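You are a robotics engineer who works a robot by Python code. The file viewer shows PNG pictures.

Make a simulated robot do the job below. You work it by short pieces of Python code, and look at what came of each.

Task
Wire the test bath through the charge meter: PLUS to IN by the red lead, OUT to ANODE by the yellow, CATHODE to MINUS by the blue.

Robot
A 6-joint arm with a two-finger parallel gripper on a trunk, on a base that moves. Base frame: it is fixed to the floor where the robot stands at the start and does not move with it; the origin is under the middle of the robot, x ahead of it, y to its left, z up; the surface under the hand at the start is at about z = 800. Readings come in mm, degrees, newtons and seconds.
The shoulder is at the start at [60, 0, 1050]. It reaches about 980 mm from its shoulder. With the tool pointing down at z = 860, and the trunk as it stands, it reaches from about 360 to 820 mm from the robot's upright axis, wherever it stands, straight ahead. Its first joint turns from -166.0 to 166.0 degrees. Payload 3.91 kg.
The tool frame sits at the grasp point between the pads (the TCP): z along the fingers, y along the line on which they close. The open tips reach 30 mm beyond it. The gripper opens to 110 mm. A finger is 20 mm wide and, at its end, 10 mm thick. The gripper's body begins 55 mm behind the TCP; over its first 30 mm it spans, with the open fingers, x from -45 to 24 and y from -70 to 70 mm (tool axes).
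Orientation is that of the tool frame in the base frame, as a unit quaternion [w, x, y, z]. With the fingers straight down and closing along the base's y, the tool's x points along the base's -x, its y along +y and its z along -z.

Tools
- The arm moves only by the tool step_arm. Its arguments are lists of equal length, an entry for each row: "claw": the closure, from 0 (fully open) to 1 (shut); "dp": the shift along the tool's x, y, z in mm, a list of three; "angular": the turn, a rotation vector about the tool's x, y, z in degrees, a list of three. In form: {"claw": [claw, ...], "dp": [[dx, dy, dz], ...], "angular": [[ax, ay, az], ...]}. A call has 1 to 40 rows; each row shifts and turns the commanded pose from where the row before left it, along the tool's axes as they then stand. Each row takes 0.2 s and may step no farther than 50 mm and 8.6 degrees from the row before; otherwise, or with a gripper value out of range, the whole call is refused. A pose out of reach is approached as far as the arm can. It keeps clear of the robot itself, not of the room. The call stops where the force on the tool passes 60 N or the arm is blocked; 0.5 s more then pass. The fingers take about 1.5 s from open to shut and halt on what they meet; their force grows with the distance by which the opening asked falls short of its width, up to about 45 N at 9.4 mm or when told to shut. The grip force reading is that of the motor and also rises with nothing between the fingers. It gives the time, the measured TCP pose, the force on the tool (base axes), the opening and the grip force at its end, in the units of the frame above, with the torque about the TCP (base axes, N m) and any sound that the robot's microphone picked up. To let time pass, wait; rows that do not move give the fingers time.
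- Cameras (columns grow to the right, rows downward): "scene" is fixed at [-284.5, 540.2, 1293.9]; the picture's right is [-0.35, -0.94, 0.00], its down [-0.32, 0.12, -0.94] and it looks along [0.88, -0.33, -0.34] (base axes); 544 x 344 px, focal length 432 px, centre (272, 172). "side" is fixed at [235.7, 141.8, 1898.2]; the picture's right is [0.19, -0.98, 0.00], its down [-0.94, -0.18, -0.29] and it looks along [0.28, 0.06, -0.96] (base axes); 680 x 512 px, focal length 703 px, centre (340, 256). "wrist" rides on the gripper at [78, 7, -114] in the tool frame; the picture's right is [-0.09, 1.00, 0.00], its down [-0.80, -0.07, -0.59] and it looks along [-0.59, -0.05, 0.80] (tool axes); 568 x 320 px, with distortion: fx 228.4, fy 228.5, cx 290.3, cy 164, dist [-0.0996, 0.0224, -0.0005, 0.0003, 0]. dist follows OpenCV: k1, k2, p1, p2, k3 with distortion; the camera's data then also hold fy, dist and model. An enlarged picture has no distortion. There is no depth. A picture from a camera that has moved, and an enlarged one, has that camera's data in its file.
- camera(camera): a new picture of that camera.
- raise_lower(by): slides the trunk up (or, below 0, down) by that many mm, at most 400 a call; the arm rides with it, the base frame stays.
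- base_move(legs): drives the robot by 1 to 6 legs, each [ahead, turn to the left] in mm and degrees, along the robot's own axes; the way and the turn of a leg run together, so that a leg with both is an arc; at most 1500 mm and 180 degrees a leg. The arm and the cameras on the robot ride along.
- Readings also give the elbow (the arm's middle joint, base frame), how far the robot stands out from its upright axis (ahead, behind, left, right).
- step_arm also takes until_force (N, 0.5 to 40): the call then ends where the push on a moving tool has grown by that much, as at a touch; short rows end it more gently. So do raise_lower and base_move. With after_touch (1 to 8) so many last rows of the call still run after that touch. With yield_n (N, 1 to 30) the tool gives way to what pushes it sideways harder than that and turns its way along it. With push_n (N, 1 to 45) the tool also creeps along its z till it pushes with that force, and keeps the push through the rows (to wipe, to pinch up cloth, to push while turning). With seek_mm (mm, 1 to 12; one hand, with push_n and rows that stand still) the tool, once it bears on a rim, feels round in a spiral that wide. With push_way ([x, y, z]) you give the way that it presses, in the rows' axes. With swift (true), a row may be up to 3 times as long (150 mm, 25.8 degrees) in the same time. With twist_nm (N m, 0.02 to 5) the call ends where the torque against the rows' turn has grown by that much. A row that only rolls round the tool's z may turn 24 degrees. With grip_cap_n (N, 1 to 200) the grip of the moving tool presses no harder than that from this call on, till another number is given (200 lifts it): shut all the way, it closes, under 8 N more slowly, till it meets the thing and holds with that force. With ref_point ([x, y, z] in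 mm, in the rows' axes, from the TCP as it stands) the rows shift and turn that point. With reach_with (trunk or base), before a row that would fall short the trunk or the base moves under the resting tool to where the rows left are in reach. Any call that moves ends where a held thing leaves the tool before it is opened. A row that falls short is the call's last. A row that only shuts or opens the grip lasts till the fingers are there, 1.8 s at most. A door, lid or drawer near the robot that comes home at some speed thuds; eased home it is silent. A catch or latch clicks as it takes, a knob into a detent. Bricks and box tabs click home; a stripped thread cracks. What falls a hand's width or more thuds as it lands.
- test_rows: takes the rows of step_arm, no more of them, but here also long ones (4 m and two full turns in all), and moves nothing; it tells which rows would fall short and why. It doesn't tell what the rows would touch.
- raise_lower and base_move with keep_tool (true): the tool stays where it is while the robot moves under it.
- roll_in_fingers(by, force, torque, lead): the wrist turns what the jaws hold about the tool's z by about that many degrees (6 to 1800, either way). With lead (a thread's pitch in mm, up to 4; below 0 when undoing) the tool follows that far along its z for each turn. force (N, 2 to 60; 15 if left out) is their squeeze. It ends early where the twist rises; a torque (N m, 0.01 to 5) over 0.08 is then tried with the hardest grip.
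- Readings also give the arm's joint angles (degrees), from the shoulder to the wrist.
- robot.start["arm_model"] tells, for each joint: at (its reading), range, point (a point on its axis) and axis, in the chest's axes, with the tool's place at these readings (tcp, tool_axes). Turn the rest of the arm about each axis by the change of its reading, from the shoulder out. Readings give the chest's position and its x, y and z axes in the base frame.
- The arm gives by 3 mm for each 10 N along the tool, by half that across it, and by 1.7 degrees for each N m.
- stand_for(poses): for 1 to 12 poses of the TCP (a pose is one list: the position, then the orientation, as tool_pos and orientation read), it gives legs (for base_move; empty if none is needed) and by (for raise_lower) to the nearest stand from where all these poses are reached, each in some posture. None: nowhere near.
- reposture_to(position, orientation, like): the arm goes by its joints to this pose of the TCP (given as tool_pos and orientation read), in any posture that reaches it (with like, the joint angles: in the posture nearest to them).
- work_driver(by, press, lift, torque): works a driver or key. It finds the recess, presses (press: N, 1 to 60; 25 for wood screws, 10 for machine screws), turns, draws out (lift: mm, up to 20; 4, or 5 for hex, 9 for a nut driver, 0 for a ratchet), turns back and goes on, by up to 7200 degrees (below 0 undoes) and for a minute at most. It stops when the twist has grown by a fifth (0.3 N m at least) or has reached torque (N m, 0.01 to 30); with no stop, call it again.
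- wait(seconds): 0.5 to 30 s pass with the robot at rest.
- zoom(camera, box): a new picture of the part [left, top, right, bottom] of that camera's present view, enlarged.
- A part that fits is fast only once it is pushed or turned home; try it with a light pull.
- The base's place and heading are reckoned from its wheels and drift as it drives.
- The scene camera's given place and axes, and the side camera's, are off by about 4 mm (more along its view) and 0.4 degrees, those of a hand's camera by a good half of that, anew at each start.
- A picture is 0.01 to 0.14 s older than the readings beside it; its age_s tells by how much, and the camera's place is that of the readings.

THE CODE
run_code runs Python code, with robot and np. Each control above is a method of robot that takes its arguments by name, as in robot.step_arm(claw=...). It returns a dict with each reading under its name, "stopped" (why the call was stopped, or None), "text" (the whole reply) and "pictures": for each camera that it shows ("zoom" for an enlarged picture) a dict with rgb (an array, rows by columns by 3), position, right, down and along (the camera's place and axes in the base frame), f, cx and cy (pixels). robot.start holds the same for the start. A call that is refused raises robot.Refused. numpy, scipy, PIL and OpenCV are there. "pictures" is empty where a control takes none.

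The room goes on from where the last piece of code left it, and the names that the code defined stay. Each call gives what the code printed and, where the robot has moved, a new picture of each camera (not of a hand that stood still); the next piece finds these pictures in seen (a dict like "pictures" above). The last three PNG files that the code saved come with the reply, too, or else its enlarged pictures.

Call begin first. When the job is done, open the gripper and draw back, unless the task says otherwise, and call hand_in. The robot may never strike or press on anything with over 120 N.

Request:
begin()

```text
The code runs in /workdir/runs/start0.
time_s: 0.0
tool_pos: [271.6, 347.1, 1243.9]
orientation: [0.0, 0.0, 1.0, 0.0]
wrist_force: [-0.3, 0.9, 0.0]
wrist_torque: [-0.03, 0.01, 0.04]
width: 110.0
finger_force: 0.0
joint angles: [-58.6, -0.4, 0.0, 96.5, 0.0, 83.9, 58.6]
elbow: [75.3, 30.1, 1449.7]
trunk travel left (down, up): [-475.0, 135.0]
robot x, y, heading: [2.3, -2.0, -0.1]
stands out: [325.0, 260.0, 417.0, 263.0]
chest position: [0.5, -0.4, 1049.3]
chest axes: [[1.0, 0.0, 0.0], [0.0, 1.0, -0.0001], [0.0, 0.0001, 1.0]]
at 0 s; pictures: scene, wrist, side
```

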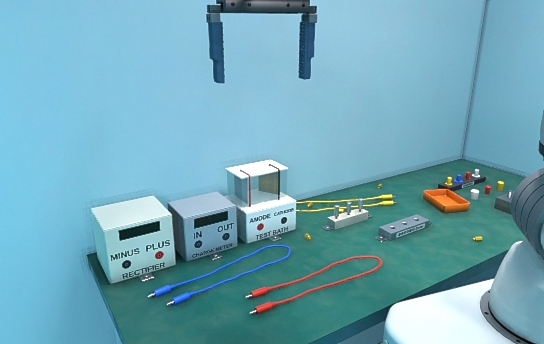

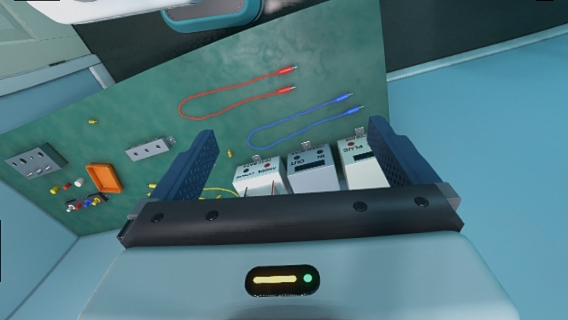

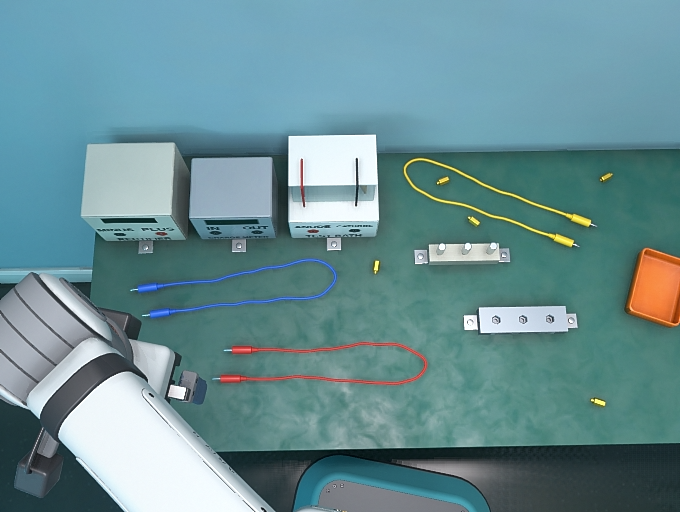

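```python
import json
print({k:v for k,v in robot.start.items() if k not in('pictures','text')})
for k,p in robot.start['pictures'].items():
    print(k,{a:b for a,b in p.items() if a!='rgb'})
from PIL import Image
r=robot.zoom(camera='scene',box=[80,150,310,295]); print(r['text'])
print({a:b for a,b in r['pictures']['zoom'].items() if a!='rgb'}, r['pictures']['zoom']['rgb'].shape)
r=robot.zoom(camera='side',box=[70,120,400,340])
r=robot.zoom(camera='side',box=[380,130,680,350])
```

```text
{'stopped': None, 'time_s': 0.0, 'tool_pos': [271.6, 347.1, 1243.9], 'orientation': [0.0, 0.0, 1.0, 0.0], 'wrist_force': [-0.3, 0.9, 0.0], 'wrist_torque': [-0.03, 0.01, 0.04], 'width': 110.0, 'finger_force': 0.0, 'joint angles': [-58.6, -0.4, 0.0, 96.5, 0.0, 83.9, 58.6], 'elbow': [75.3, 30.1, 1449.7], 'trunk travel left (down, up)': [-475.0, 135.0], 'robot x, y, heading': [2.3, -2.0, -0.1], 'stands out': [325.0, 260.0, 417.0, 263.0], 'chest position': [0.5, -0.4, 1049.3], 'chest axes': [[1.0, 0.0, 0.0], [0.0, 1.0, -0.0001], [0.0, 0.0001, 1.0]], 'arm_model': {'at': [-58.64, -0.42, 0.0, 96.51, 0.0, 83.91, 58.62], 'range': [[-164.0, 164.0], [-84.0, 118.0], [0.0, 0.0], [2.0, 147.0], [-164.0, 164.0], [-115.0, 115.0], [-172.0, 172.0]], 'point': [[60.0, 0.0, -159.8], [60.0, -0.1, 0.2], [59.5, -0.8, 120.2], [78.1, 29.7, 400.4], [141.5, 133.7, 425.5], [271.7, 347.3, 398.8], [271.7, 347.3, 328.8]], 'axis': [[0.0, 0.0001, -1.0], [-0.8539, 0.5205, 0.0], [0.0, 0.0, 0.0], [-0.8539, 0.5205, 0.0], [0.5175, 0.8491, -0.106], [-0.8539, 0.5205, 0.0], [0.0, 0.0001, -1.0]], 'slides': [False, False, False, False, False, False, False], 'tcp': [271.7, 347.3, 193.8], 'tool_axes': [[-1.0, -0.0003, 0.0], [-0.0003, 1.0, 0.0001], [0.0, 0.0001, -1.0]]}}
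scene {'position': array([-284.5,  540.2, 1293.9]), 'right': array([-0.3489, -0.9372,  0.    ]), 'down': array([-0.3207,  0.1194, -0.9396]), 'along': array([ 0.8806, -0.3278, -0.3422]), 'f': 431.9, 'cx': 272.0, 'cy': 172.0, 'age_s': 0.033}
wrist {'position': array([ 193.8,  354. , 1356.4]), 'right': array([ 8.790e-02,  9.961e-01, -7.000e-04]), 'down': array([ 0.8012, -0.0703,  0.5942]), 'along': array([ 0.5919, -0.0528, -0.8043]), 'f': 228.4, 'cx': 290.3, 'cy': 164.0, 'fy': 228.5, 'dist': array([-0.0996,  0.0224, -0.0005,  0.0003,  0.    ]), 'model': 'radial', 'age_s': 0.036}
side {'position': array([ 235.7,  141.8, 1898.2]), 'right': array([ 0.1925, -0.9813,  0.    ]), 'down': array([-0.9405, -0.1845, -0.2855]), 'along': array([ 0.2801,  0.055 , -0.9584]), 'f': 703.4, 'cx': 340.0, 'cy': 256.0, 'age_s': 0.033}
2.37 times; it has an f, cx and cy of its own
{'position': array([-284.5,  540.2, 1293.9]), 'right': array([-0.3489, -0.9372,  0.    ]), 'down': array([-0.3207,  0.1194, -0.9396]), 'along': array([ 0.8806, -0.3278, -0.3422]), 'f': 1021.5, 'cx': 454.1, 'cy': 52.6, 'age_s': 0.033} (344, 544, 3)
at 0 s; pictures: 002_zoom.png, 003_zoom.png, 004_zoom.png
```

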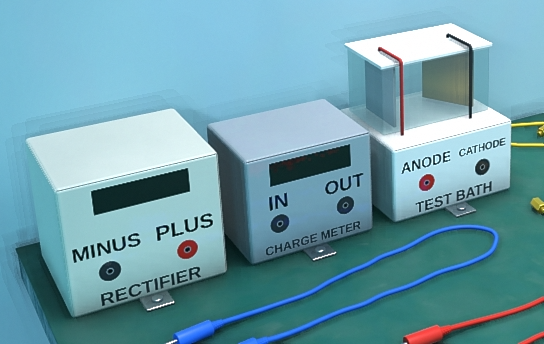

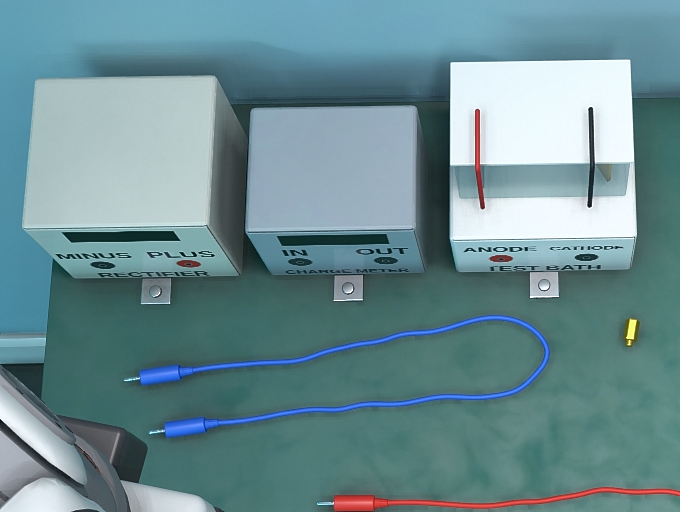

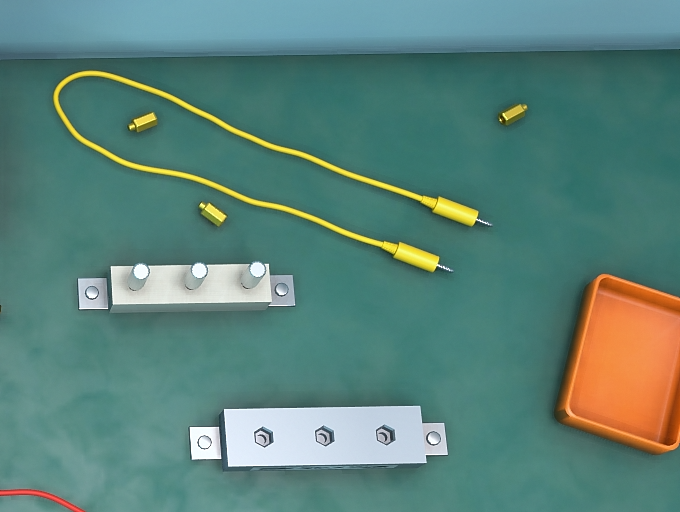

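```python
import numpy as np, cv2
from PIL import Image, ImageDraw
from scipy.spatial.transform import Rotation as Rot
np.set_printoptions(precision=2,suppress=True)
def ray(p,u,v):
    if 'dist' in p and p.get('dist') is not None and np.any(np.array(p['dist'])!=0):
        K=np.array([[p['f'],0,p['cx']],[0,p.get('fy',p['f']),p['cy']],[0,0,1.]])
        x,y=cv2.undistortPoints(np.array([[[u,v]]],float),K,np.array(p['dist'],float))[0,0]
    else:
        x=(u-p['cx'])/p['f']; y=(v-p['cy'])/p.get('fy',p['f'])
    d=x*np.array(p['right'])+y*np.array(p['down'])+np.array(p['along'])
    return np.array(p['position'],float), d/np.linalg.norm(d)
def onz(p,u,v,z):
    o,d=ray(p,u,v); return o+d*(z-o[2])/d[2]
def onplane(p,u,v,p0,n):
    o,d=ray(p,u,v); return o+d*np.dot(np.array(p0)-o,n)/np.dot(d,n)
def tri(obs):
    A=np.zeros((3,3));b=np.zeros(3);rs=[]
    for p,u,v in obs:
        o,d=ray(p,u,v);M=np.eye(3)-np.outer(d,d);A+=M;b+=M@o;rs.append((o,M))
    X=np.linalg.solve(A,b)
    return X,[round(float(np.linalg.norm(M@(X-o))),2) for o,M in rs]
def proj(p,X):
    d=np.array(X,float)-p['position']; x=d@p['right']/(d@p['along']); y=d@p['down']/(d@p['along'])
    if 'dist' in p and p.get('dist') is not None:
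        k1,k2,p1,p2,k3=p['dist']; r2=x*x+y*y; s=1+k1*r2+k2*r2*r2+k3*r2**3
        x,y=x*s+2*p1*x*y+p2*(r2+2*x*x), y*s+p1*(r2+2*y*y)+2*p2*x*y
    return np.array([p['cx']+p['f']*x,p['cy']+p.get('fy',p['f'])*y])
def Z(cam,box):
    return robot.zoom(camera=cam,box=[int(round(b)) for b in box])['pictures']['zoom']
zs1=Z('scene',[100,215,200,278])
zs2=Z('scene',[185,195,295,265])
zt1=Z('side',[100,190,280,260])
```

```text
at 0 s; pictures: 005_zoom.png, 006_zoom.png, 007_zoom.png
```

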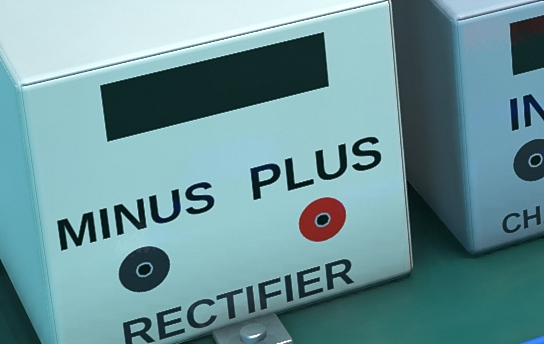

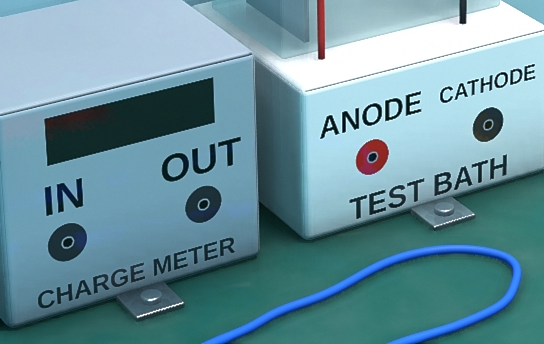

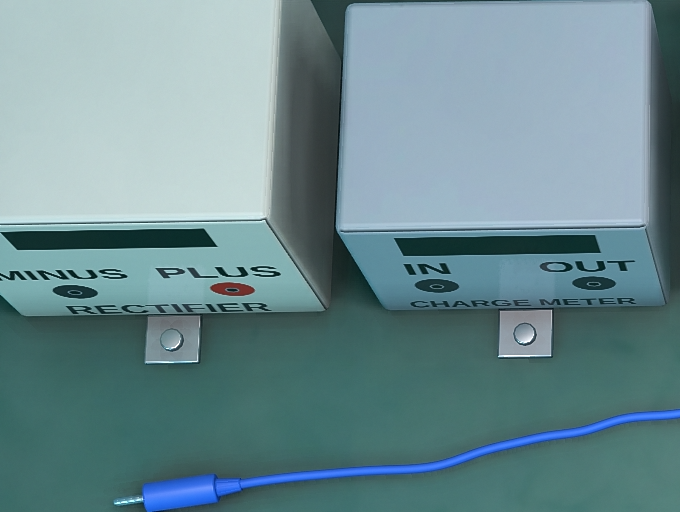

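```python
zt2=Z('side',[270,180,400,278])
zt3=Z('side',[120,275,270,390])
zs3=Z('scene',[140,265,290,325])
```

```text
at 0 s; pictures: 008_zoom.png, 009_zoom.png, 010_zoom.png
```

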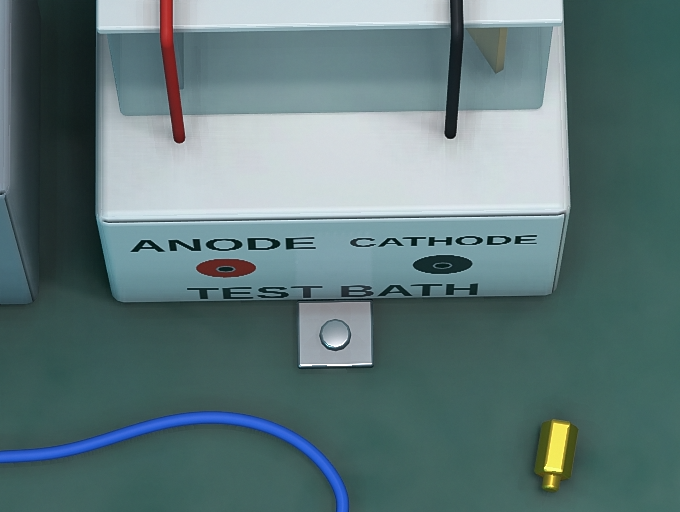

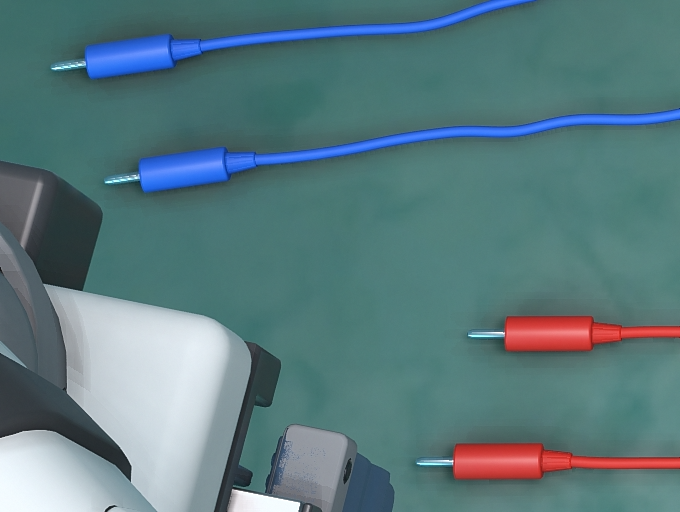

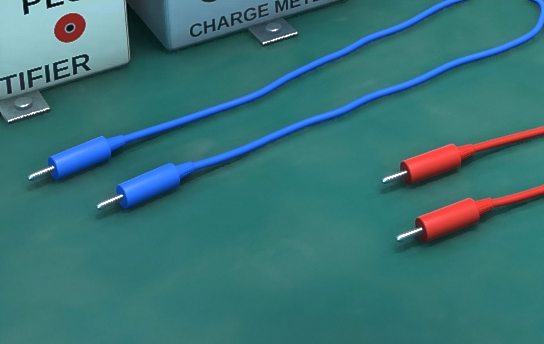

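```python
S0={}
S0['MINUS']=tri([(zs1,144.5,269.5),(zt1,74.5,292)])
S0['PLUS']=tri([(zs1,322.5,219.5),(zt1,232.5,289.5)])
S0['IN']=tri([(zs2,67.5,242.5),(zt1,436.5,287)])
S0['OUT']=tri([(zs2,203.5,204.5),(zt1,594,284)])
S0['ANODE']=tri([(zs2,372,157),(zt2,226,268.5)])
S0['CATHODE']=tri([(zs2,488,124.5),(zt2,442.5,265)])
for k,v in S0.items(): print(k,v)
print('bolts',tri([(zs1,253,332),(zt1,171.5,339)]),tri([(zs2,151,296),(zt1,525,333)]),tri([(zs2,444,208),(zt2,335,334)]))
print('tips')
for a,b in [((29,178),(51,68)),((97,207),(104,181)),((383,181),(468,335)),((397,238),(417,462))]:
    print(tri([(zs3,*a),(zt3,*b)]))
print('body front')
for a,b in [((52,169),(87,63)),((121,197),(141,176)),((405,173),(506,334)),((419,230),(454,462))]:
    print(tri([(zs3,*a),(zt3,*b)]))
print('relief end')
for a,b in [((124,139),(202,46)),((192,167),(255,160)),((472,148),(621,333)),((492,203),(572,462))]:
    print(tri([(zs3,*a),(zt3,*b)]))
sd=robot.start['pictures']['side']
for n,uv in dict(ytip1=(596,226),yb1=(573,217),ytip2=(579,246),yb2=(555,238),yloop=(410,160),wall1=(400,152),wall2=(680,149),front1=(260,449),front2=(680,442),left=(92,300),rl=(427,365),bl=(335,275)).items(): print(n,onz(sd,*uv,803))
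```

```text
MINUS (array([514.95, 553.89, 827.94]), [2.49, 2.49])
PLUS (array([528.98, 488.68, 827.35]), [2.52, 2.52])
IN (array([546.67, 403.98, 826.81]), [2.76, 2.76])
OUT (array([560.92, 338.69, 826.05]), [2.92, 2.92])
ANODE (array([579.98, 250.87, 825.28]), [3.08, 3.08])
CATHODE (array([593.93, 185.61, 824.76]), [3.27, 3.27])
bolts (array([510.65, 518.96, 795.86]), [2.52, 2.52]) (array([542.84, 368.93, 794.63]), [2.91, 2.91]) (array([575.36, 215.9 , 793.5 ]), [3.29, 3.29])
tips
(array([434.9 , 522.7 , 798.38]), [2.38, 2.38])
(array([398.48, 492.84, 798.3 ]), [2.25, 2.25])
(array([369.55, 352.  , 797.74]), [2.53, 2.53])
(array([323.01, 358.95, 798.28]), [2.29, 2.29])
body front
(array([439.28, 510.66, 797.89]), [2.34, 2.34])
(array([402.78, 480.38, 798.06]), [2.31, 2.31])
(array([372.54, 339.08, 797.32]), [2.47, 2.47])
(array([325.61, 346.6 , 797.69]), [2.1, 2.1])
relief end
(array([453.36, 471.55, 797.69]), [2.43, 2.43])
(array([416.26, 441.92, 797.41]), [2.48, 2.48])
(array([380.51, 299.2 , 797.66]), [2.63, 2.63])
(array([333.22, 305.82, 797.65]), [2.62, 2.62])
ytip1 [ 687.42 -198.8   803.  ]
yb1 [ 695.84 -160.1   803.  ]
ytip2 [ 647.55 -174.71  803.  ]
yb2 [ 653.71 -134.82  803.  ]
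yloop [745.06 120.98 803.  ]
wall1 [756.38 140.1  803.  ]
wall2 [ 853.6  -326.53  803.  ]
front1 [235.86 264.32 803.  ]
front2 [ 367.53 -354.07  803.  ]
left [407.79 578.69 803.  ]
rl [408.47  38.07 803.  ]
bl [522.88 206.41 803.  ]
at 0 s; pictures: none, as the robot has not moved
```

```python
st=dict(robot.start)
def q2R(q): return Rot.from_quat([q[1],q[2],q[3],q[0]]).as_matrix()
def R2q(R):
    x,y,z,w=Rot.from_matrix(R).as_quat(); return [float(w),float(x),float(y),float(z)]
def RT(psi,th,roll=0):
    p,t=np.radians(psi),np.radians(th); f=np.array([np.cos(p),np.sin(p),0]);e=np.array([0,0,1.])
    z=np.sin(t)*f-np.cos(t)*e; x=-np.cos(t)*f-np.sin(t)*e
    R=np.column_stack([x,np.cross(z,x),z])
    return Rot.from_rotvec(f*np.radians(roll)).as_matrix()@R
def pose(): return np.array(st['tool_pos'],float), q2R(st['orientation'])
CL=[0.0]
def mkrows(wps,step=30,astep=6,p0=None,R0=None):
    p,R=pose()
    if p0 is not None: p,R=p0,R0
    dp=[];an=[]
    for P,Q in wps:
        P=np.array(P,float); Q=R if Q is None else Q
        rv=Rot.from_matrix(R.T@Q).as_rotvec()
        n=int(max(1,np.ceil(np.linalg.norm(P-p)/step),np.ceil(np.degrees(np.linalg.norm(rv))/astep)))
        d=(P-p)/n
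        for i in range(n):
            dp.append((R.T@d).tolist()); an.append(np.degrees(rv/n).tolist())
            R=R@Rot.from_rotvec(rv/n).as_matrix()
        p=P;R=Q
    return dp,an
def upd(r,show=True):
    global st
    st=dict(st); st.update(r)
    if show:
        p,R=pose()
        psi=np.degrees(np.arctan2(-R[0,1],R[1,1])); th=np.degrees(np.arctan2(-R[2,0],-R[2,2]))
        extra=[l for l in r['text'].split('\n') if any(w in l.lower() for w in('sound','click','thud','seek','short','stop','touch','sank'))]
        print('t',r['time_s'],'p',p,'psi %.1f th %.1f'%(psi,th),'F',r['wrist_force'],'T',r['wrist_torque'],'w',r['width'],'ff',r['finger_force'],'J',r['joint angles'],'stop',r['stopped'],extra)
    return r
def go(wps,step=30,astep=6,claw=None,show=True,hold=0,**kw):
    if claw is not None: CL[0]=claw
    dp,an=mkrows(wps,step,astep)
    dp+=[[0,0,0]]*hold; an+=[[0,0,0]]*hold
    for i in range(0,len(dp),40):
        r=robot.step_arm(claw=[CL[0]]*len(dp[i:i+40]),dp=dp[i:i+40],angular=an[i:i+40],**kw)
        upd(r,show and (i+40>=len(dp) or r['stopped'] is not None))
        if r['stopped']: break
    return r
def grip(c,n=2,**kw):
    CL[0]=c
    return upd(robot.step_arm(claw=[c]*n,dp=[[0,0,0]]*n,angular=[[0,0,0]]*n,**kw))
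def test(wps):
    dp,an=mkrows(wps,200,40)
    r=robot.test_rows(claw=[CL[0]]*len(dp),dp=dp,angular=an); print(r['text']); return r
PSI=12.1
Nn=np.array([np.cos(np.radians(PSI)),np.sin(np.radians(PSI)),0]); Uu=np.array([Nn[1],-Nn[0],0]); EZ=np.array([0,0,1.])
O=np.array([515,554,800.])
def B(u,w,h): return O+u*Uu-w*Nn+h*EZ
def toB(X): d=np.array(X)-O; return np.array([d@Uu,-d@Nn,d[2]])
test([(B(190,170,200),RT(PSI,30)),(B(0,40,55),RT(PSI,30)),(B(377,40,55),RT(PSI,30)),(B(190,185,100),RT(101,30)),(B(190,185,30),RT(101,30)),(B(50,82,30),RT(109,30))])
test([(B(400,170,300),RT(0,30)),(B(720,0,150),RT(-102,30)),(B(730,-27,30),RT(-102,30))])
Z('scene',[170,0,350,110])
```

```text
would fall short: row 7, 8, 9, 10, 11 (row 7: joint 4 at its end (1 is at the shoulder); short by 58.0 mm and 22.0 degrees; another posture of the arm reaches the last pose; with reach_with the robot looks for a place from which the rows are in reach)
every row is in reach
at 0 s; pictures: scene, wrist, side, 013_zoom.png
```

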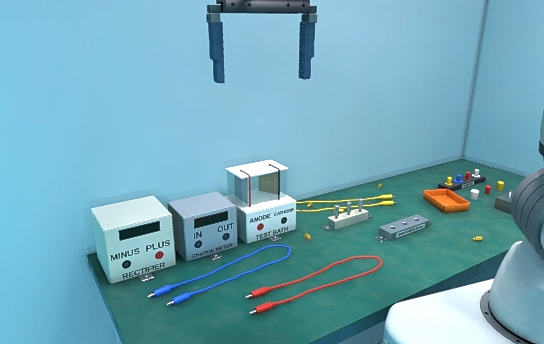

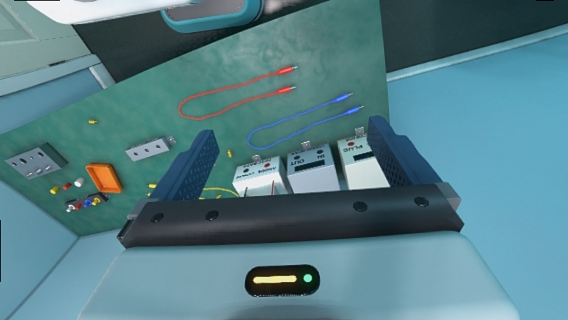

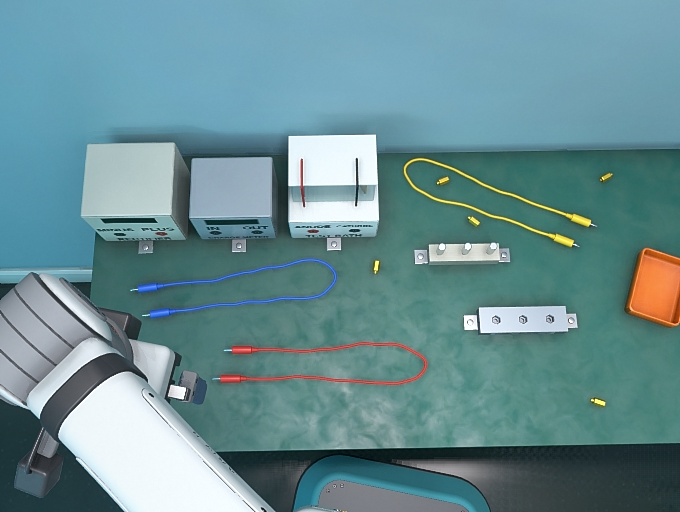

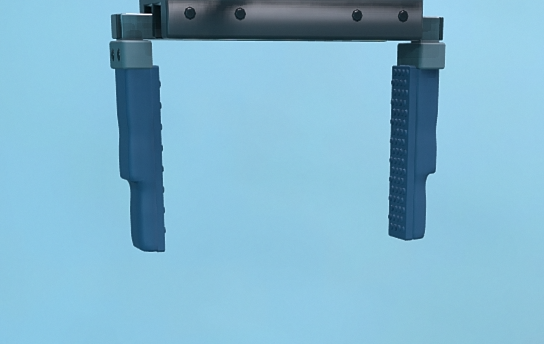

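```python
AM=robot.start['arm_model']
from scipy.optimize import least_squares
JI=[0,1,3,4,5,6]
def FK(q,chest):
    T=np.eye(4);pts=[]
    for i in range(7):
        a=np.array(AM['axis'][i],float);pt=np.array(AM['point'][i],float)
        pts.append((T@np.r_[pt,1])[:3]+chest)
        if np.linalg.norm(a)<.5: continue
        R=Rot.from_rotvec(a/np.linalg.norm(a)*np.radians(q[i]-AM['at'][i])).as_matrix()
        M=np.eye(4);M[:3,:3]=R;M[:3,3]=pt-R@pt;T=T@M
    return (T@np.r_[AM['tcp'],1])[:3]+chest, T[:3,:3]@np.array(AM['tool_axes']).T, np.array(pts)
def IK(P,R,chest,q0=None):
    q0=np.array(st['joint angles'] if q0 is None else q0,float)
    def f(x):
        q=q0.copy();q[JI]=x;p,Q,_=FK(q,chest)
        return np.r_[p-P,Rot.from_matrix(Q@R.T).as_rotvec()*200]
    s=least_squares(f,q0[JI]);q=q0.copy();q[JI]=s.x
    return q,np.linalg.norm(s.fun)
for ch in (1050,1180):
  print(ch)
  for n,P,R in [('look',B(190,170,200),RT(PSI,30)),('minus',B(0,20,55),RT(PSI,30)),('cath',B(377,20,55),RT(PSI,30)),('cath far',B(377,120,55),RT(PSI,30)),('redA',B(190,185,30),RT(101,30)),('redB',B(180,229,30),RT(101,30)),('redAup',B(190,185,100),RT(101,30)),('mid',B(150,150,80),RT(56,30)),('blue',B(50,82,30),RT(109,30)),('yel',B(730,-27,30),RT(-102,30)),('yelup',B(700,0,680),RT(-102,60)),('yelup',B(700,0,680),RT(-102,30)),('yelup2',B(350,200,680),RT(PSI,60)),('lay',B(350,200,30),RT(PSI,30))]:
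    q,e=IK(P,R,np.array([0.5,-0.4,ch])); print(' ',n,q.round(0),round(e,1),FK(q,np.array([0.5,-0.4,ch]))[2][[3,5]].round(0).tolist())
```

```text
1050
  look [-54.  12.   0. 128. -50.  26.  85.] 0.0 [[130.0, 94.0, 1434.0], [288.0, 311.0, 1178.0]]
  minus [-58.  52.   0.  83. -44.  31.  82.] 0.0 [[241.0, 285.0, 1268.0], [395.0, 528.0, 1033.0]]
  cath [-21.  35.   0. 121.  37.  -7. -29.] 0.0 [[303.0, 94.0, 1356.0], [474.0, 160.0, 1033.0]]
  cath far [-24.  28.   0. 138.  20. -17.  -9.] 0.0 [[265.0, 90.0, 1384.0], [376.0, 139.0, 1033.0]]
  redA [-35.  36.   0. 128. -96. -27.  34.] 0.0 [[279.0, 150.0, 1352.0], [393.0, 229.0, 1008.0]]
  redB [-39.  34.   0. 134. -84. -26.  25.] 0.0 [[259.0, 158.0, 1361.0], [348.0, 229.0, 1008.0]]
  redAup [ -35.   26.    0.  128. -114.  -30.   53.] 0.0 [[232.0, 118.0, 1394.0], [393.0, 229.0, 1078.0]]
  mid [-46.  29.   0. 128. -38.  -8.  29.] 0.0 [[217.0, 161.0, 1383.0], [342.0, 291.0, 1058.0]]
  blue [ -43.   49.    0.   95. -487.  -35.  430.] 0.0 [[298.0, 222.0, 1285.0], [479.0, 391.0, 1008.0]]
  yel [  5.  58.   0.  75. -36.  57. 120.] 0.0 [[419.0, -30.0, 1230.0], [716.0, -54.0, 1008.0]]
  yelup [ -5.  45.   0.  11. -73. 111.  65.] 43.1 [[367.0, 27.0, 1308.0], [651.0, 52.0, 1548.0]]
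  yelup [  1.  39.   0.  11. -41. 115.  75.] 74.2 [[341.0, -5.0, 1338.0], [600.0, -9.0, 1604.0]]
  yelup2 [-40. -25.   0.  96. -29.  55.  33.] 0.0 [[-41.0, -85.0, 1430.0], [219.0, 133.0, 1583.0]]
  lay [-33.  30.   0. 149.  21. -29.  -0.] 0.0 [[257.0, 126.0, 1377.0], [293.0, 148.0, 1008.0]]
1180
  look [ -54.   29.    0.  132. -100.   20.  138.] 0.0 [[193.0, 181.0, 1513.0], [288.0, 311.0, 1178.0]]
  minus [-58.  66.   0.  79. 122. -25. -83.] 0.0 [[264.0, 320.0, 1311.0], [395.0, 528.0, 1033.0]]
  cath [-21.  53.   0. 117.  13. -20.  -5.] 0.0 [[380.0, 123.0, 1390.0], [474.0, 160.0, 1033.0]]
  cath far [-24.  51.   0. 133.  10. -34.   1.] 0.0 [[366.0, 134.0, 1404.0], [376.0, 139.0, 1033.0]]
  redA [-35.  55.   0. 122. -70. -29.   5.] 0.0 [[350.0, 199.0, 1376.0], [393.0, 229.0, 1008.0]]
  redB [-39.  55.   0. 128. -58. -31.  -5.] 0.0 [[333.0, 217.0, 1379.0], [348.0, 229.0, 1008.0]]
  redAup [-35.  45.   0. 126. -82. -28.  18.] 0.0 [[315.0, 175.0, 1437.0], [393.0, 229.0, 1078.0]]
  mid [-46.  48.   0. 125. -13. -23.   3.] 0.0 [[285.0, 231.0, 1420.0], [342.0, 291.0, 1058.0]]
  blue [ -43.   64.    0.   90. -114.  -30.   54.] 0.0 [[335.0, 256.0, 1323.0], [479.0, 391.0, 1008.0]]
  yel [  5.  72.   0.  68. -39.  51. 126.] 0.0 [[451.0, -32.0, 1268.0], [716.0, -54.0, 1008.0]]
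  yelup [ -4.  41.   0.  36. -63. 110.  86.] 0.0 [[348.0, 19.0, 1460.0], [699.0, 43.0, 1582.0]]
  yelup [  3.  47.   0.  11. -36. 120.  80.] 8.8 [[378.0, -15.0, 1426.0], [672.0, -28.0, 1653.0]]
  yelup2 [-40. -29.   0. 120. -39.  40.  47.] 0.0 [[-65.0, -105.0, 1547.0], [219.0, 133.0, 1583.0]]
  lay [-33.  56.   0. 142.  14. -47.   8.] 0.0 [[358.0, 190.0, 1371.0], [293.0, 148.0, 1008.0]]
at 0 s; pictures: none, as the robot has not moved
```

```python
sc=robot.start['pictures']['scene']
print('rect top front right',toB(tri([(zs1,389,1),(zt1,266,218)])[0]),'bottom',toB(tri([(zs1,412,272),(zt1,329,310)])[0]))
print('meter top front right',toB(tri([(zs2,254,53),(zt1,647,227)])[0]),'bottom',toB(tri([(zs2,258,256),(zt1,665,304)])[0]))
print('bath base top left',toB(tri([(zs2,302,90),(zt2,102,219)])[0]))
print('bath lid front left',toB(tri([(sc,247.5,179),(sd,289,186)])[0]))
def poses(th): return [('minus',B(0,20,58),RT(PSI,th)),('in',B(153,20,58),RT(PSI,th)),('infar',B(153,120,58),RT(PSI,th)),('cath',B(377,20,58),RT(PSI,th)),('cath far',B(377,120,58),RT(PSI,th)),('redB',B(180,229,30),RT(101,th)),('redBup',B(180,229,90),RT(101,th)),('mid',B(150,170,80),RT(56,th)),('blue',B(50,82,30),RT(109,th)),('yel',B(730,-27,30),RT(-102,th)),('lay',B(350,170,30),RT(PSI,th))]
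print([n for n,_,_ in poses(20)])
for th in (20,):
 for bx,by in ((0,0),(-60,0),(-100,0),(-140,0)):
  for ch in (900,975,1050):
    out=[]
    for n,P,R in poses(th):
        az=np.degrees(np.arctan2(P[1]-by,P[0]-bx-60))
        psi=np.degrees(np.arctan2(-R[0,1],R[1,1]))
        q,e=IK(P,R,np.array([bx,by,ch]),[-az,30,0,100,0,50,az-psi]); out.append('%d/%d/%d%s'%(q[3],q[4],q[5],'!' if e>1 else ''))
    print(th,bx,by,ch,out)
```

```text
rect top front right [100.24  -1.5  109.93] bottom [100.23  -1.63  -7.89]
meter top front right [248.96  -0.46  94.6 ] bottom [247.6   -1.68  -9.96]
bath base top left [274.42  -1.88  68.89]
bath lid front left [284.88 -25.31 145.27]
['minus', 'in', 'infar', 'cath', 'cath far', 'redB', 'redBup', 'mid', 'blue', 'yel', 'lay']
20 0 0 900 ['72/-17/51', '95/-16/39', '111/-21/35', '110/-5/29', '128/-8/24', '128/32/32', '124/25/41', '119/5/29', '89/24/48', '72/-21/66', '136/-17/18']
20 0 0 975 ['76/-19/43', '98/-20/30', '114/-29/25', '114/-8/19', '131/-17/12', '131/46/23', '129/34/30', '123/8/18', '92/27/40', '75/-23/58', '139/-52/7']
20 0 0 1050 ['77/-22/37', '99/-27/23', '115/-43/17', '115/-16/9', '133/-94/3', '131/73/17', '131/51/21', '125/21/7', '92/32/34', '75/-25/52', '139/33/-10']
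20 -60 0 900 ['61/-15/55', '85/-13/42', '103/-18/36', '99/-3/33', '118/-5/26', '120/30/37', '116/25/45', '111/8/32', '79/22/53', '52/-20/75', '127/-12/20']
20 -60 0 975 ['65/-17/47', '88/-16/34', '107/-24/27', '103/-5/24', '122/-9/15', '123/40/28', '121/32/35', '115/12/21', '81/25/46', '55/-21/68', '130/-27/9']
20 -60 0 1050 ['66/-19/41', '89/-20/26', '108/-34/19', '104/-7/15', '123/-26/5', '123/57/21', '123/43/26', '117/22/12', '82/29/40', '56/-22/62', '130/54/-5']
20 -100 0 900 ['51/-13/59', '77/-11/45', '98/-16/37', '91/-2/36', '111/-4/29', '114/29/39', '111/25/47', '106/9/34', '70/22/58', '29/-19/86', '121/-9/22']
20 -100 0 975 ['56/-15/51', '80/-14/37', '101/-20/29', '95/-3/27', '115/-6/18', '117/37/31', '115/30/38', '110/13/24', '73/24/51', '36/-20/77', '124/-17/11']
20 -100 0 1050 ['58/-16/44', '82/-17/30', '102/-28/21', '96/-4/19', '116/-12/9', '117/49/24', '117/39/29', '111/21/15', '73/26/45', '36/-20/71', '124/-77/3']
20 -140 0 900 ['38/-12/65', '68/-10/49', '91/-14/39', '82/-1/40', '104/-2/31', '108/27/43', '105/24/50', '100/10/37', '60/21/63', '11/-20/90!', '114/-6/24']
20 -140 0 975 ['44/-13/56', '72/-11/41', '94/-17/31', '86/-2/32', '107/-4/21', '111/34/34', '109/29/41', '104/14/27', '64/22/56', '11/-20/86!', '117/-11/14']
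20 -140 0 1050 ['46/-14/50', '73/-14/34', '95/-23/23', '87/-3/24', '108/-6/12', '111/43/27', '111/35/33', '105/20/19', '64/24/50', '11/-20/81!', '117/-30/5']
at 0 s; pictures: none, as the robot has not moved
```

```python
for z in (870,890):
    print([onz(sc,*uv,z).round(0).tolist() for uv in [(392,305),(490,281),(385,335)]], onz(sd,305,507,z))
print('base',onz(sd,340,456,300),onz(sd,470,480,300))
print('table edge dist', toB([0,0,800]), toB([236,264,800]))
Z('scene',[340,150,544,344]); Z('side',[240,400,520,512])
```

```text
[[175.0, 170.0, 870.0], [172.0, -24.0, 870.0], [122.0, 219.0, 870.0]] [172.58 178.64 870.  ]
[[154.0, 188.0, 890.0], [150.0, 3.0, 890.0], [103.0, 234.0, 890.0]] [173.81 177.93 890.  ]
base [255.2  145.71 300.  ] [ 260.33 -140.15  300.  ]
table edge dist [433.74 619.69   0.  ] [225.07 333.59   0.  ]
at 0 s; pictures: 015_zoom.png, 016_zoom.png
```

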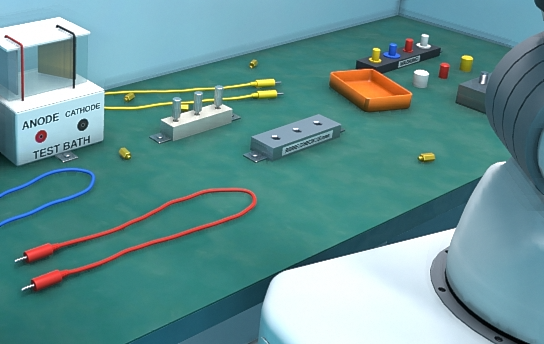

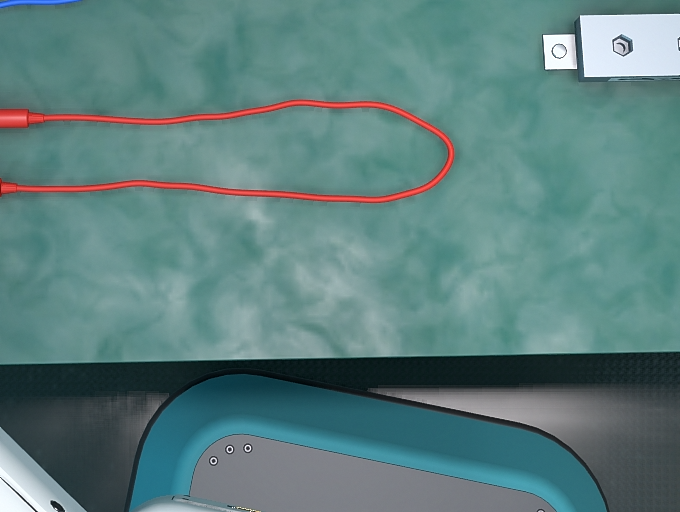

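```python
TH=20
upd(robot.raise_lower(by=-150))
r=go([(B(150,150,200),RT(PSI,TH))],claw=0.0,hold=2)
print(r['text'])
```

```text
t 2.4 p [ 271.4  347.  1094. ] psi -0.0 th -0.0 F [0.1, -0.5, 0.1] T [0.02, -0.02, 0.02] w 110.0 ff 0.0 J [-58.6, -0.4, 0.0, 96.7, 0.0, 83.8, 58.6] stop None []
t 4.2 p [ 399.9  376.1 1000.8] psi 11.9 th 19.8 F [0.2, -0.7, 0.4] T [-0.01, -0.03, 0.01] w 110.0 ff 0.1 J [-53.0, 8.1, 0.0, 103.2, -15.7, 54.4, 48.6] stop None []
time_s: 4.2
tool_pos: [399.9, 376.1, 1000.8]
orientation: [0.171, -0.102, 0.98, 0.019]
wrist_force: [0.2, -0.7, 0.4]
mean force: [0.6, 0.13, -0.36]
wrist_torque: [-0.01, -0.03, 0.01]
width: 110.0
finger_force: 0.1
joint angles: [-53.0, 8.1, 0.0, 103.2, -15.7, 54.4, 48.6]
elbow: [113.1, 73.8, 1290.1]
joints allow a turn about the tool's z of: [120.0, -220.0]
trunk travel left (down, up): [-325.0, 285.0]
robot x, y, heading: [2.3, -2.0, -0.1]
stands out: [432.0, 260.0, 447.0, 263.0]
chest position: [0.3, 0.6, 901.0]
chest axes: [[1.0, 0.0, 0.0], [0.0, 1.0, 0.0], [0.0, 0.0, 1.0]]
at 4 s; pictures: scene, wrist, side
```

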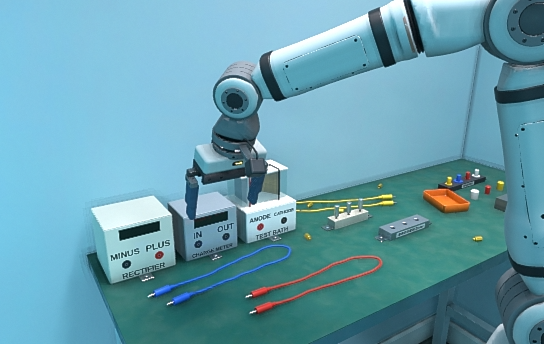

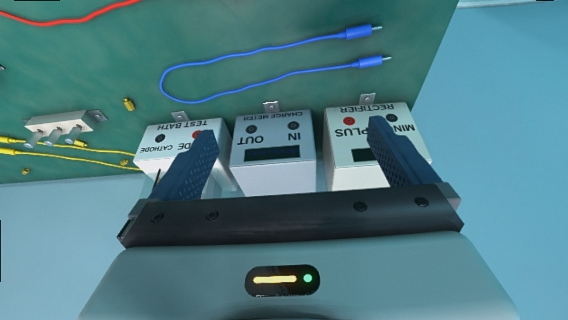

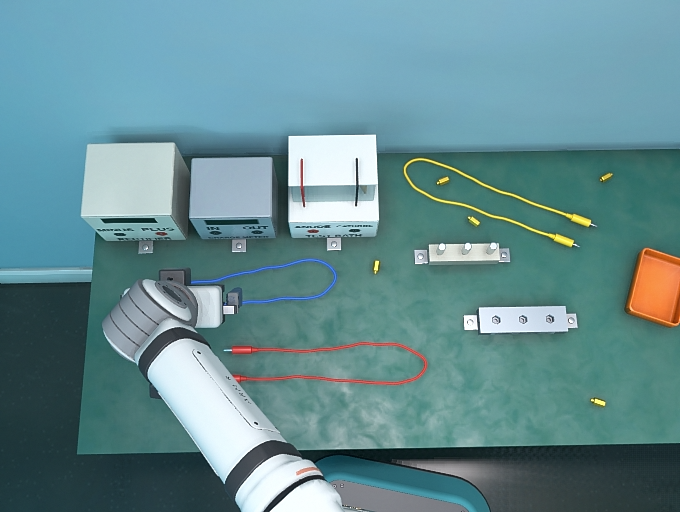

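```python
def cam(c='wrist'): return robot.camera(camera=c)['pictures'][c]
def wz(X,half=40,c='wrist',p=None):
    p=cam(c) if p is None else p
    u,v=proj(p,X); H,W=p['rgb'].shape[:2]; hw=half*W/H
    u=np.clip(u,hw,W-hw); v=np.clip(v,half,H-half)
    return Z(c,[u-hw,v-half,u+hw,v+half])
def sheet(ims,name,cols=2,scale=1):
    ims=[Image.fromarray(i['rgb'] if isinstance(i,dict) else i) for i in ims]
    if scale!=1: ims=[i.resize((int(i.width*scale),int(i.height*scale)),Image.LANCZOS) for i in ims]
    w=max(i.width for i in ims);h=max(i.height for i in ims);rows=(len(ims)+cols-1)//cols
    S=Image.new('RGB',(w*cols,h*rows))
    for k,i in enumerate(ims): S.paste(i,((k%cols)*w,(k//cols)*h))
    S.save(name)
SK={k:v[0] for k,v in S0.items()}
OBS=[]
def view(names,P,R):
    go([(P,R)],hold=3)
    p=cam(); tp=pose()
    for n in names:
        z=wz(SK[n],30,p=p); OBS.append(dict(n=n,z=z,pose=tp,full=p))
view(['IN','OUT'],B(186,70,80),RT(PSI,TH))
view(['MINUS','PLUS'],B(33,70,80),RT(PSI,TH))
view(['ANODE','CATHODE'],B(343,70,80),RT(PSI,TH))
sheet([o['z'] for o in OBS],'s.png')
print({a:b for a,b in OBS[0]['z'].items() if a!='rgb'})
```

```text
t 5.8 p [486.  358.9 879. ] psi 12.6 th 19.9 F [0.6, -0.2, 0.4] T [0.0, 0.0, -0.02] w 110.0 ff 0.1 J [-43.8, 20.6, 0.0, 106.0, -17.2, 37.3, 43.5] stop None []
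t 7.7 p [454.7 505.3 879. ] psi 11.9 th 20.3 F [0.3, -0.1, -0.3] T [-0.01, 0.0, 0.03] w 110.0 ff 0.2 J [-56.5, 32.5, 0.0, 86.5, -19.1, 47.9, 55.9] stop None []
t 10.6 p [517.1 204.3 882.5] psi 12.0 th 19.9 F [-0.5, 0.3, 0.5] T [0.0, 0.0, 0.02] w 110.0 ff 0.0 J [-26.0, 12.6, 0.0, 117.3, -9.5, 31.0, 21.4] stop None []
{'position': array([374.8, 340.7, 957.9]), 'right': array([-0.14,  0.99,  0.03]), 'down': array([0.55, 0.05, 0.83]), 'along': array([ 0.82,  0.13, -0.55]), 'f': 1195.0, 'cx': 87.6, 'cy': 223.3, 'age_s': 0.029}
at 11 s; pictures: scene, wrist, side, s.png
```

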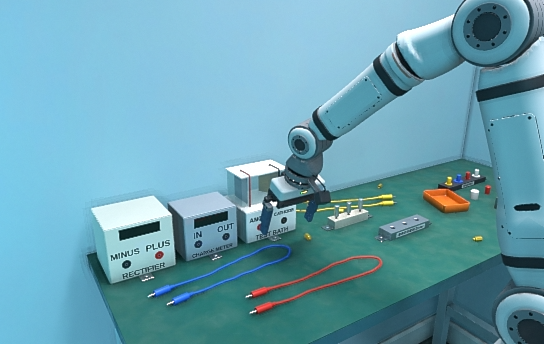

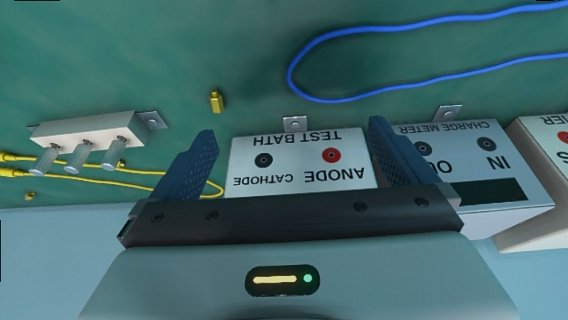

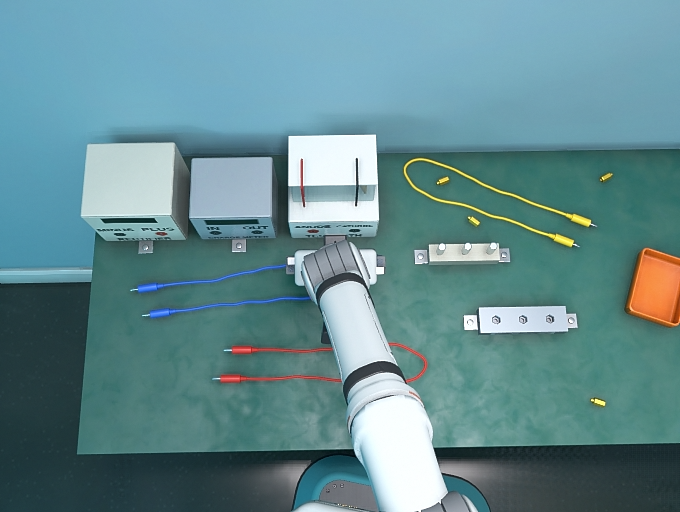

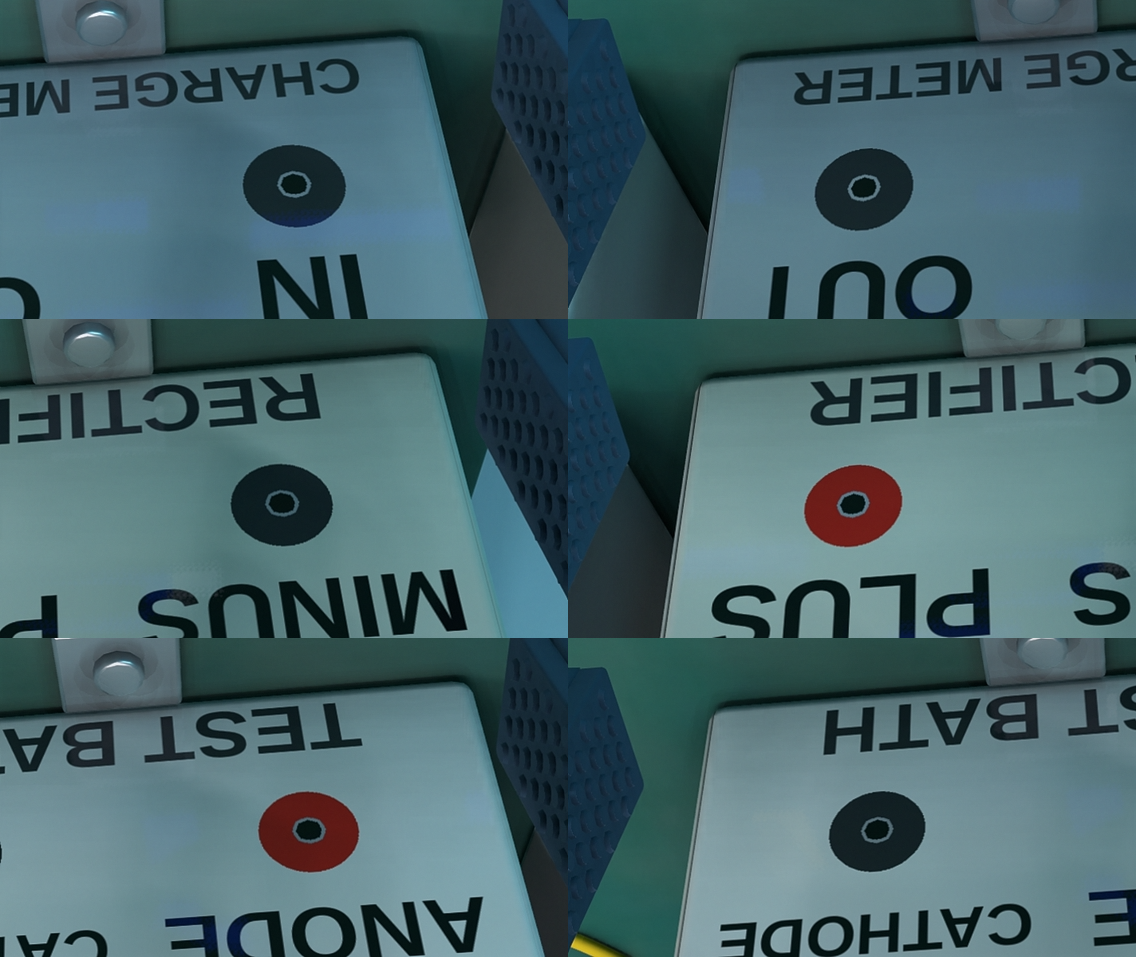

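```python
def find_sock(z,X):
    im=z['rgb'].astype(float); g=im[...,1]; u0,v0=proj(z,X)
    best=None
    bg=np.percentile(g,75)
    m=(g<bg*0.55).astype(np.uint8)
    cs,_=cv2.findContours(m,cv2.RETR_LIST,cv2.CHAIN_APPROX_NONE)
    d=np.dot(np.array(X)-z['position'],z['along']); rp=z['f']*8.5/d
    for c in cs:
        if len(c)<40: continue
        (x,y),(a,b),t=cv2.fitEllipse(c); A=cv2.contourArea(c)
        if not(0.6*rp<max(a,b)/2<1.5*rp) or abs(A/(np.pi*a*b/4)-1)>0.03: continue
        pts=c[:,0].astype(float)-[x,y]; tt=np.radians(t); q=pts@np.array([[np.cos(tt),-np.sin(tt)],[np.sin(tt),np.cos(tt)]])
        e=np.std(np.hypot(q[:,0]/(a/2),q[:,1]/(b/2)))
        if e>0.03: continue
        dd=np.hypot(x-u0,y-v0)
        if best is None or dd<best[0]: best=(dd,x+.5,y+.5,a,b,c[:,0]+.5)
    return best
for o in OBS:
    b=find_sock(o['z'],SK[o['n']]); print(o['n'],np.array(b[:5]))
view(['ANODE','CATHODE'],B(343,150,90),RT(PSI,35))
view(['ANODE','CATHODE'],B(343,70,130),RT(PSI,0))
view(['ANODE','OUT'],B(290,80,90),RT(PSI+30,20))
view(['IN','OUT'],B(150,80,90),RT(PSI-30,20))
view(['IN','OUT'],B(186,150,90),RT(PSI,35))
view(['IN','PLUS'],B(110,70,130),RT(PSI,0))
view(['MINUS','PLUS'],B(70,80,90),RT(PSI+30,20))
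view(['MINUS','PLUS'],B(33,150,90),RT(PSI,35))
view(['MINUS','PLUS'],B(10,80,90),RT(PSI-20,20,15))
sheet([o['z'] for o in OBS[6:]],'s.png',4,0.5)
for o in OBS:
    b=find_sock(o['z'],SK[o['n']]); o['b']=b; print(o['n'],None if b is None else np.array(b[:5]))
```

```text
IN [ 28.64 294.28 186.11  80.76 101.34]
OUT [ 29.48 296.07 189.45  78.55  98.24]
MINUS [ 26.08 281.78 186.09  80.6  100.64]
PLUS [ 28.8  285.27 186.9   78.4   98.08]
ANODE [ 40.92 308.72 193.97  79.05  99.25]
CATHODE [ 39.9  309.22 193.6   77.09  96.33]
t 12.0 p [439.5 187.4 888.6] psi 12.0 th 35.0 F [-0.2, 0.7, 0.3] T [-0.05, -0.02, -0.02] w 110.0 ff 0.1 J [-31.3, -0.9, 0.0, 138.0, -49.4, 14.2, 64.7] stop None []
t 13.9 p [519.3 204.1 930.2] psi 12.4 th 0.4 F [-0.3, -0.7, 0.3] T [0.03, 0.03, 0.02] w 110.0 ff 0.1 J [-24.0, 17.4, 0.0, 99.9, 0.1, 62.4, 11.6] stop None []
t 15.8 p [498.3 255.  889.6] psi 41.7 th 19.4 F [0.8, -0.5, -1.0] T [0.0, 0.03, -0.01] w 110.0 ff 0.0 J [-28.3, 12.9, 0.0, 115.5, 8.1, 32.9, -19.4] stop None []
t 18.5 p [466.7 390.4 891.5] psi -17.6 th 20.1 F [0.5, -0.2, 0.5] T [-0.02, 0.0, 0.03] w 110.0 ff 0.1 J [-50.4, 24.5, 0.0, 97.8, -23.7, 52.3, 81.7] stop None []
t 20.4 p [407.5 339.9 890.1] psi 12.5 th 35.1 F [0.4, 0.8, 0.8] T [0.0, -0.01, 0.06] w 110.0 ff 0.0 J [-53.5, 9.1, 0.0, 125.5, -54.0, 27.8, 86.1] stop None []
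t 22.3 p [469.6 430.3 928.1] psi 12.2 th -0.4 F [-0.2, 0.0, -0.2] T [-0.02, 0.0, 0.03] w 110.0 ff 0.1 J [-46.4, 30.5, 0.0, 79.8, 0.2, 69.9, 34.1] stop None []
t 24.4 p [452.  469.5 890.5] psi 41.8 th 20.1 F [-0.4, 0.9, 0.1] T [-0.04, -0.05, -0.03] w 110.0 ff 0.0 J [-51.3, 25.8, 0.0, 95.8, -5.5, 38.7, 13.1] stop None []
t 26.3 p [376.2 491.5 890.7] psi 12.1 th 35.2 F [-0.7, -0.5, 0.4] T [0.04, 0.0, 0.0] w 110.0 ff 0.0 J [-66.7, 23.0, 0.0, 104.7, -46.8, 39.8, 88.3] stop None []
t 28.0 p [439.3 528.  889.9] psi -7.9 th 20.0 F [-0.3, -0.6, 0.5] T [-0.04, -0.01, 0.01] w 110.0 ff 0.1 J [-58.2, 30.3, 0.0, 89.6, -19.4, 40.0, 81.5] stop None []
IN [ 28.64 294.28 186.11  80.76 101.34]
OUT [ 29.48 296.07 189.45  78.55  98.24]
MINUS [ 26.08 281.78 186.09  80.6  100.64]
PLUS [ 28.8  285.27 186.9   78.4   98.08]
ANODE [ 40.92 308.72 193.97  79.05  99.25]
CATHODE [ 39.9  309.22 193.6   77.09  96.33]
ANODE [ 37.65 292.73 196.59  68.31  73.69]
CATHODE [ 39.39 297.82 196.41  67.41  72.51]
ANODE [ 18.69 298.11 172.2   47.13  85.6 ]
CATHODE [ 15.9  296.61 173.39  46.47  83.72]
ANODE [ 42.61 310.79 199.29  75.21  98.47]
OUT [ 40.54 307.25 191.4   59.24  85.55]
IN [ 25.76 274.85 186.77  70.99  96.51]
OUT [ 29.48 276.39 188.13  56.19  83.94]
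IN [ 34.49 288.88 193.69  67.94  73.83]
OUT [ 37.13 291.66 197.77  67.11  72.31]
IN [  4.95 287.97 163.42  46.07  85.04]
PLUS [  8.42 289.04 160.74  47.14  86.49]
MINUS [ 31.41 303.76 181.99  59.65  85.65]
PLUS [ 33.71 308.42 189.28  72.48  95.24]
MINUS [ 23.49 284.74 187.1   68.07  73.38]
PLUS [ 25.6  287.23 187.46  67.28  72.57]
MINUS [ 21.74 282.48 183.76  75.67  94.12]
PLUS [ 25.35 288.22 183.81  67.59  88.91]
at 28 s; pictures: scene, wrist, side, s.png
```

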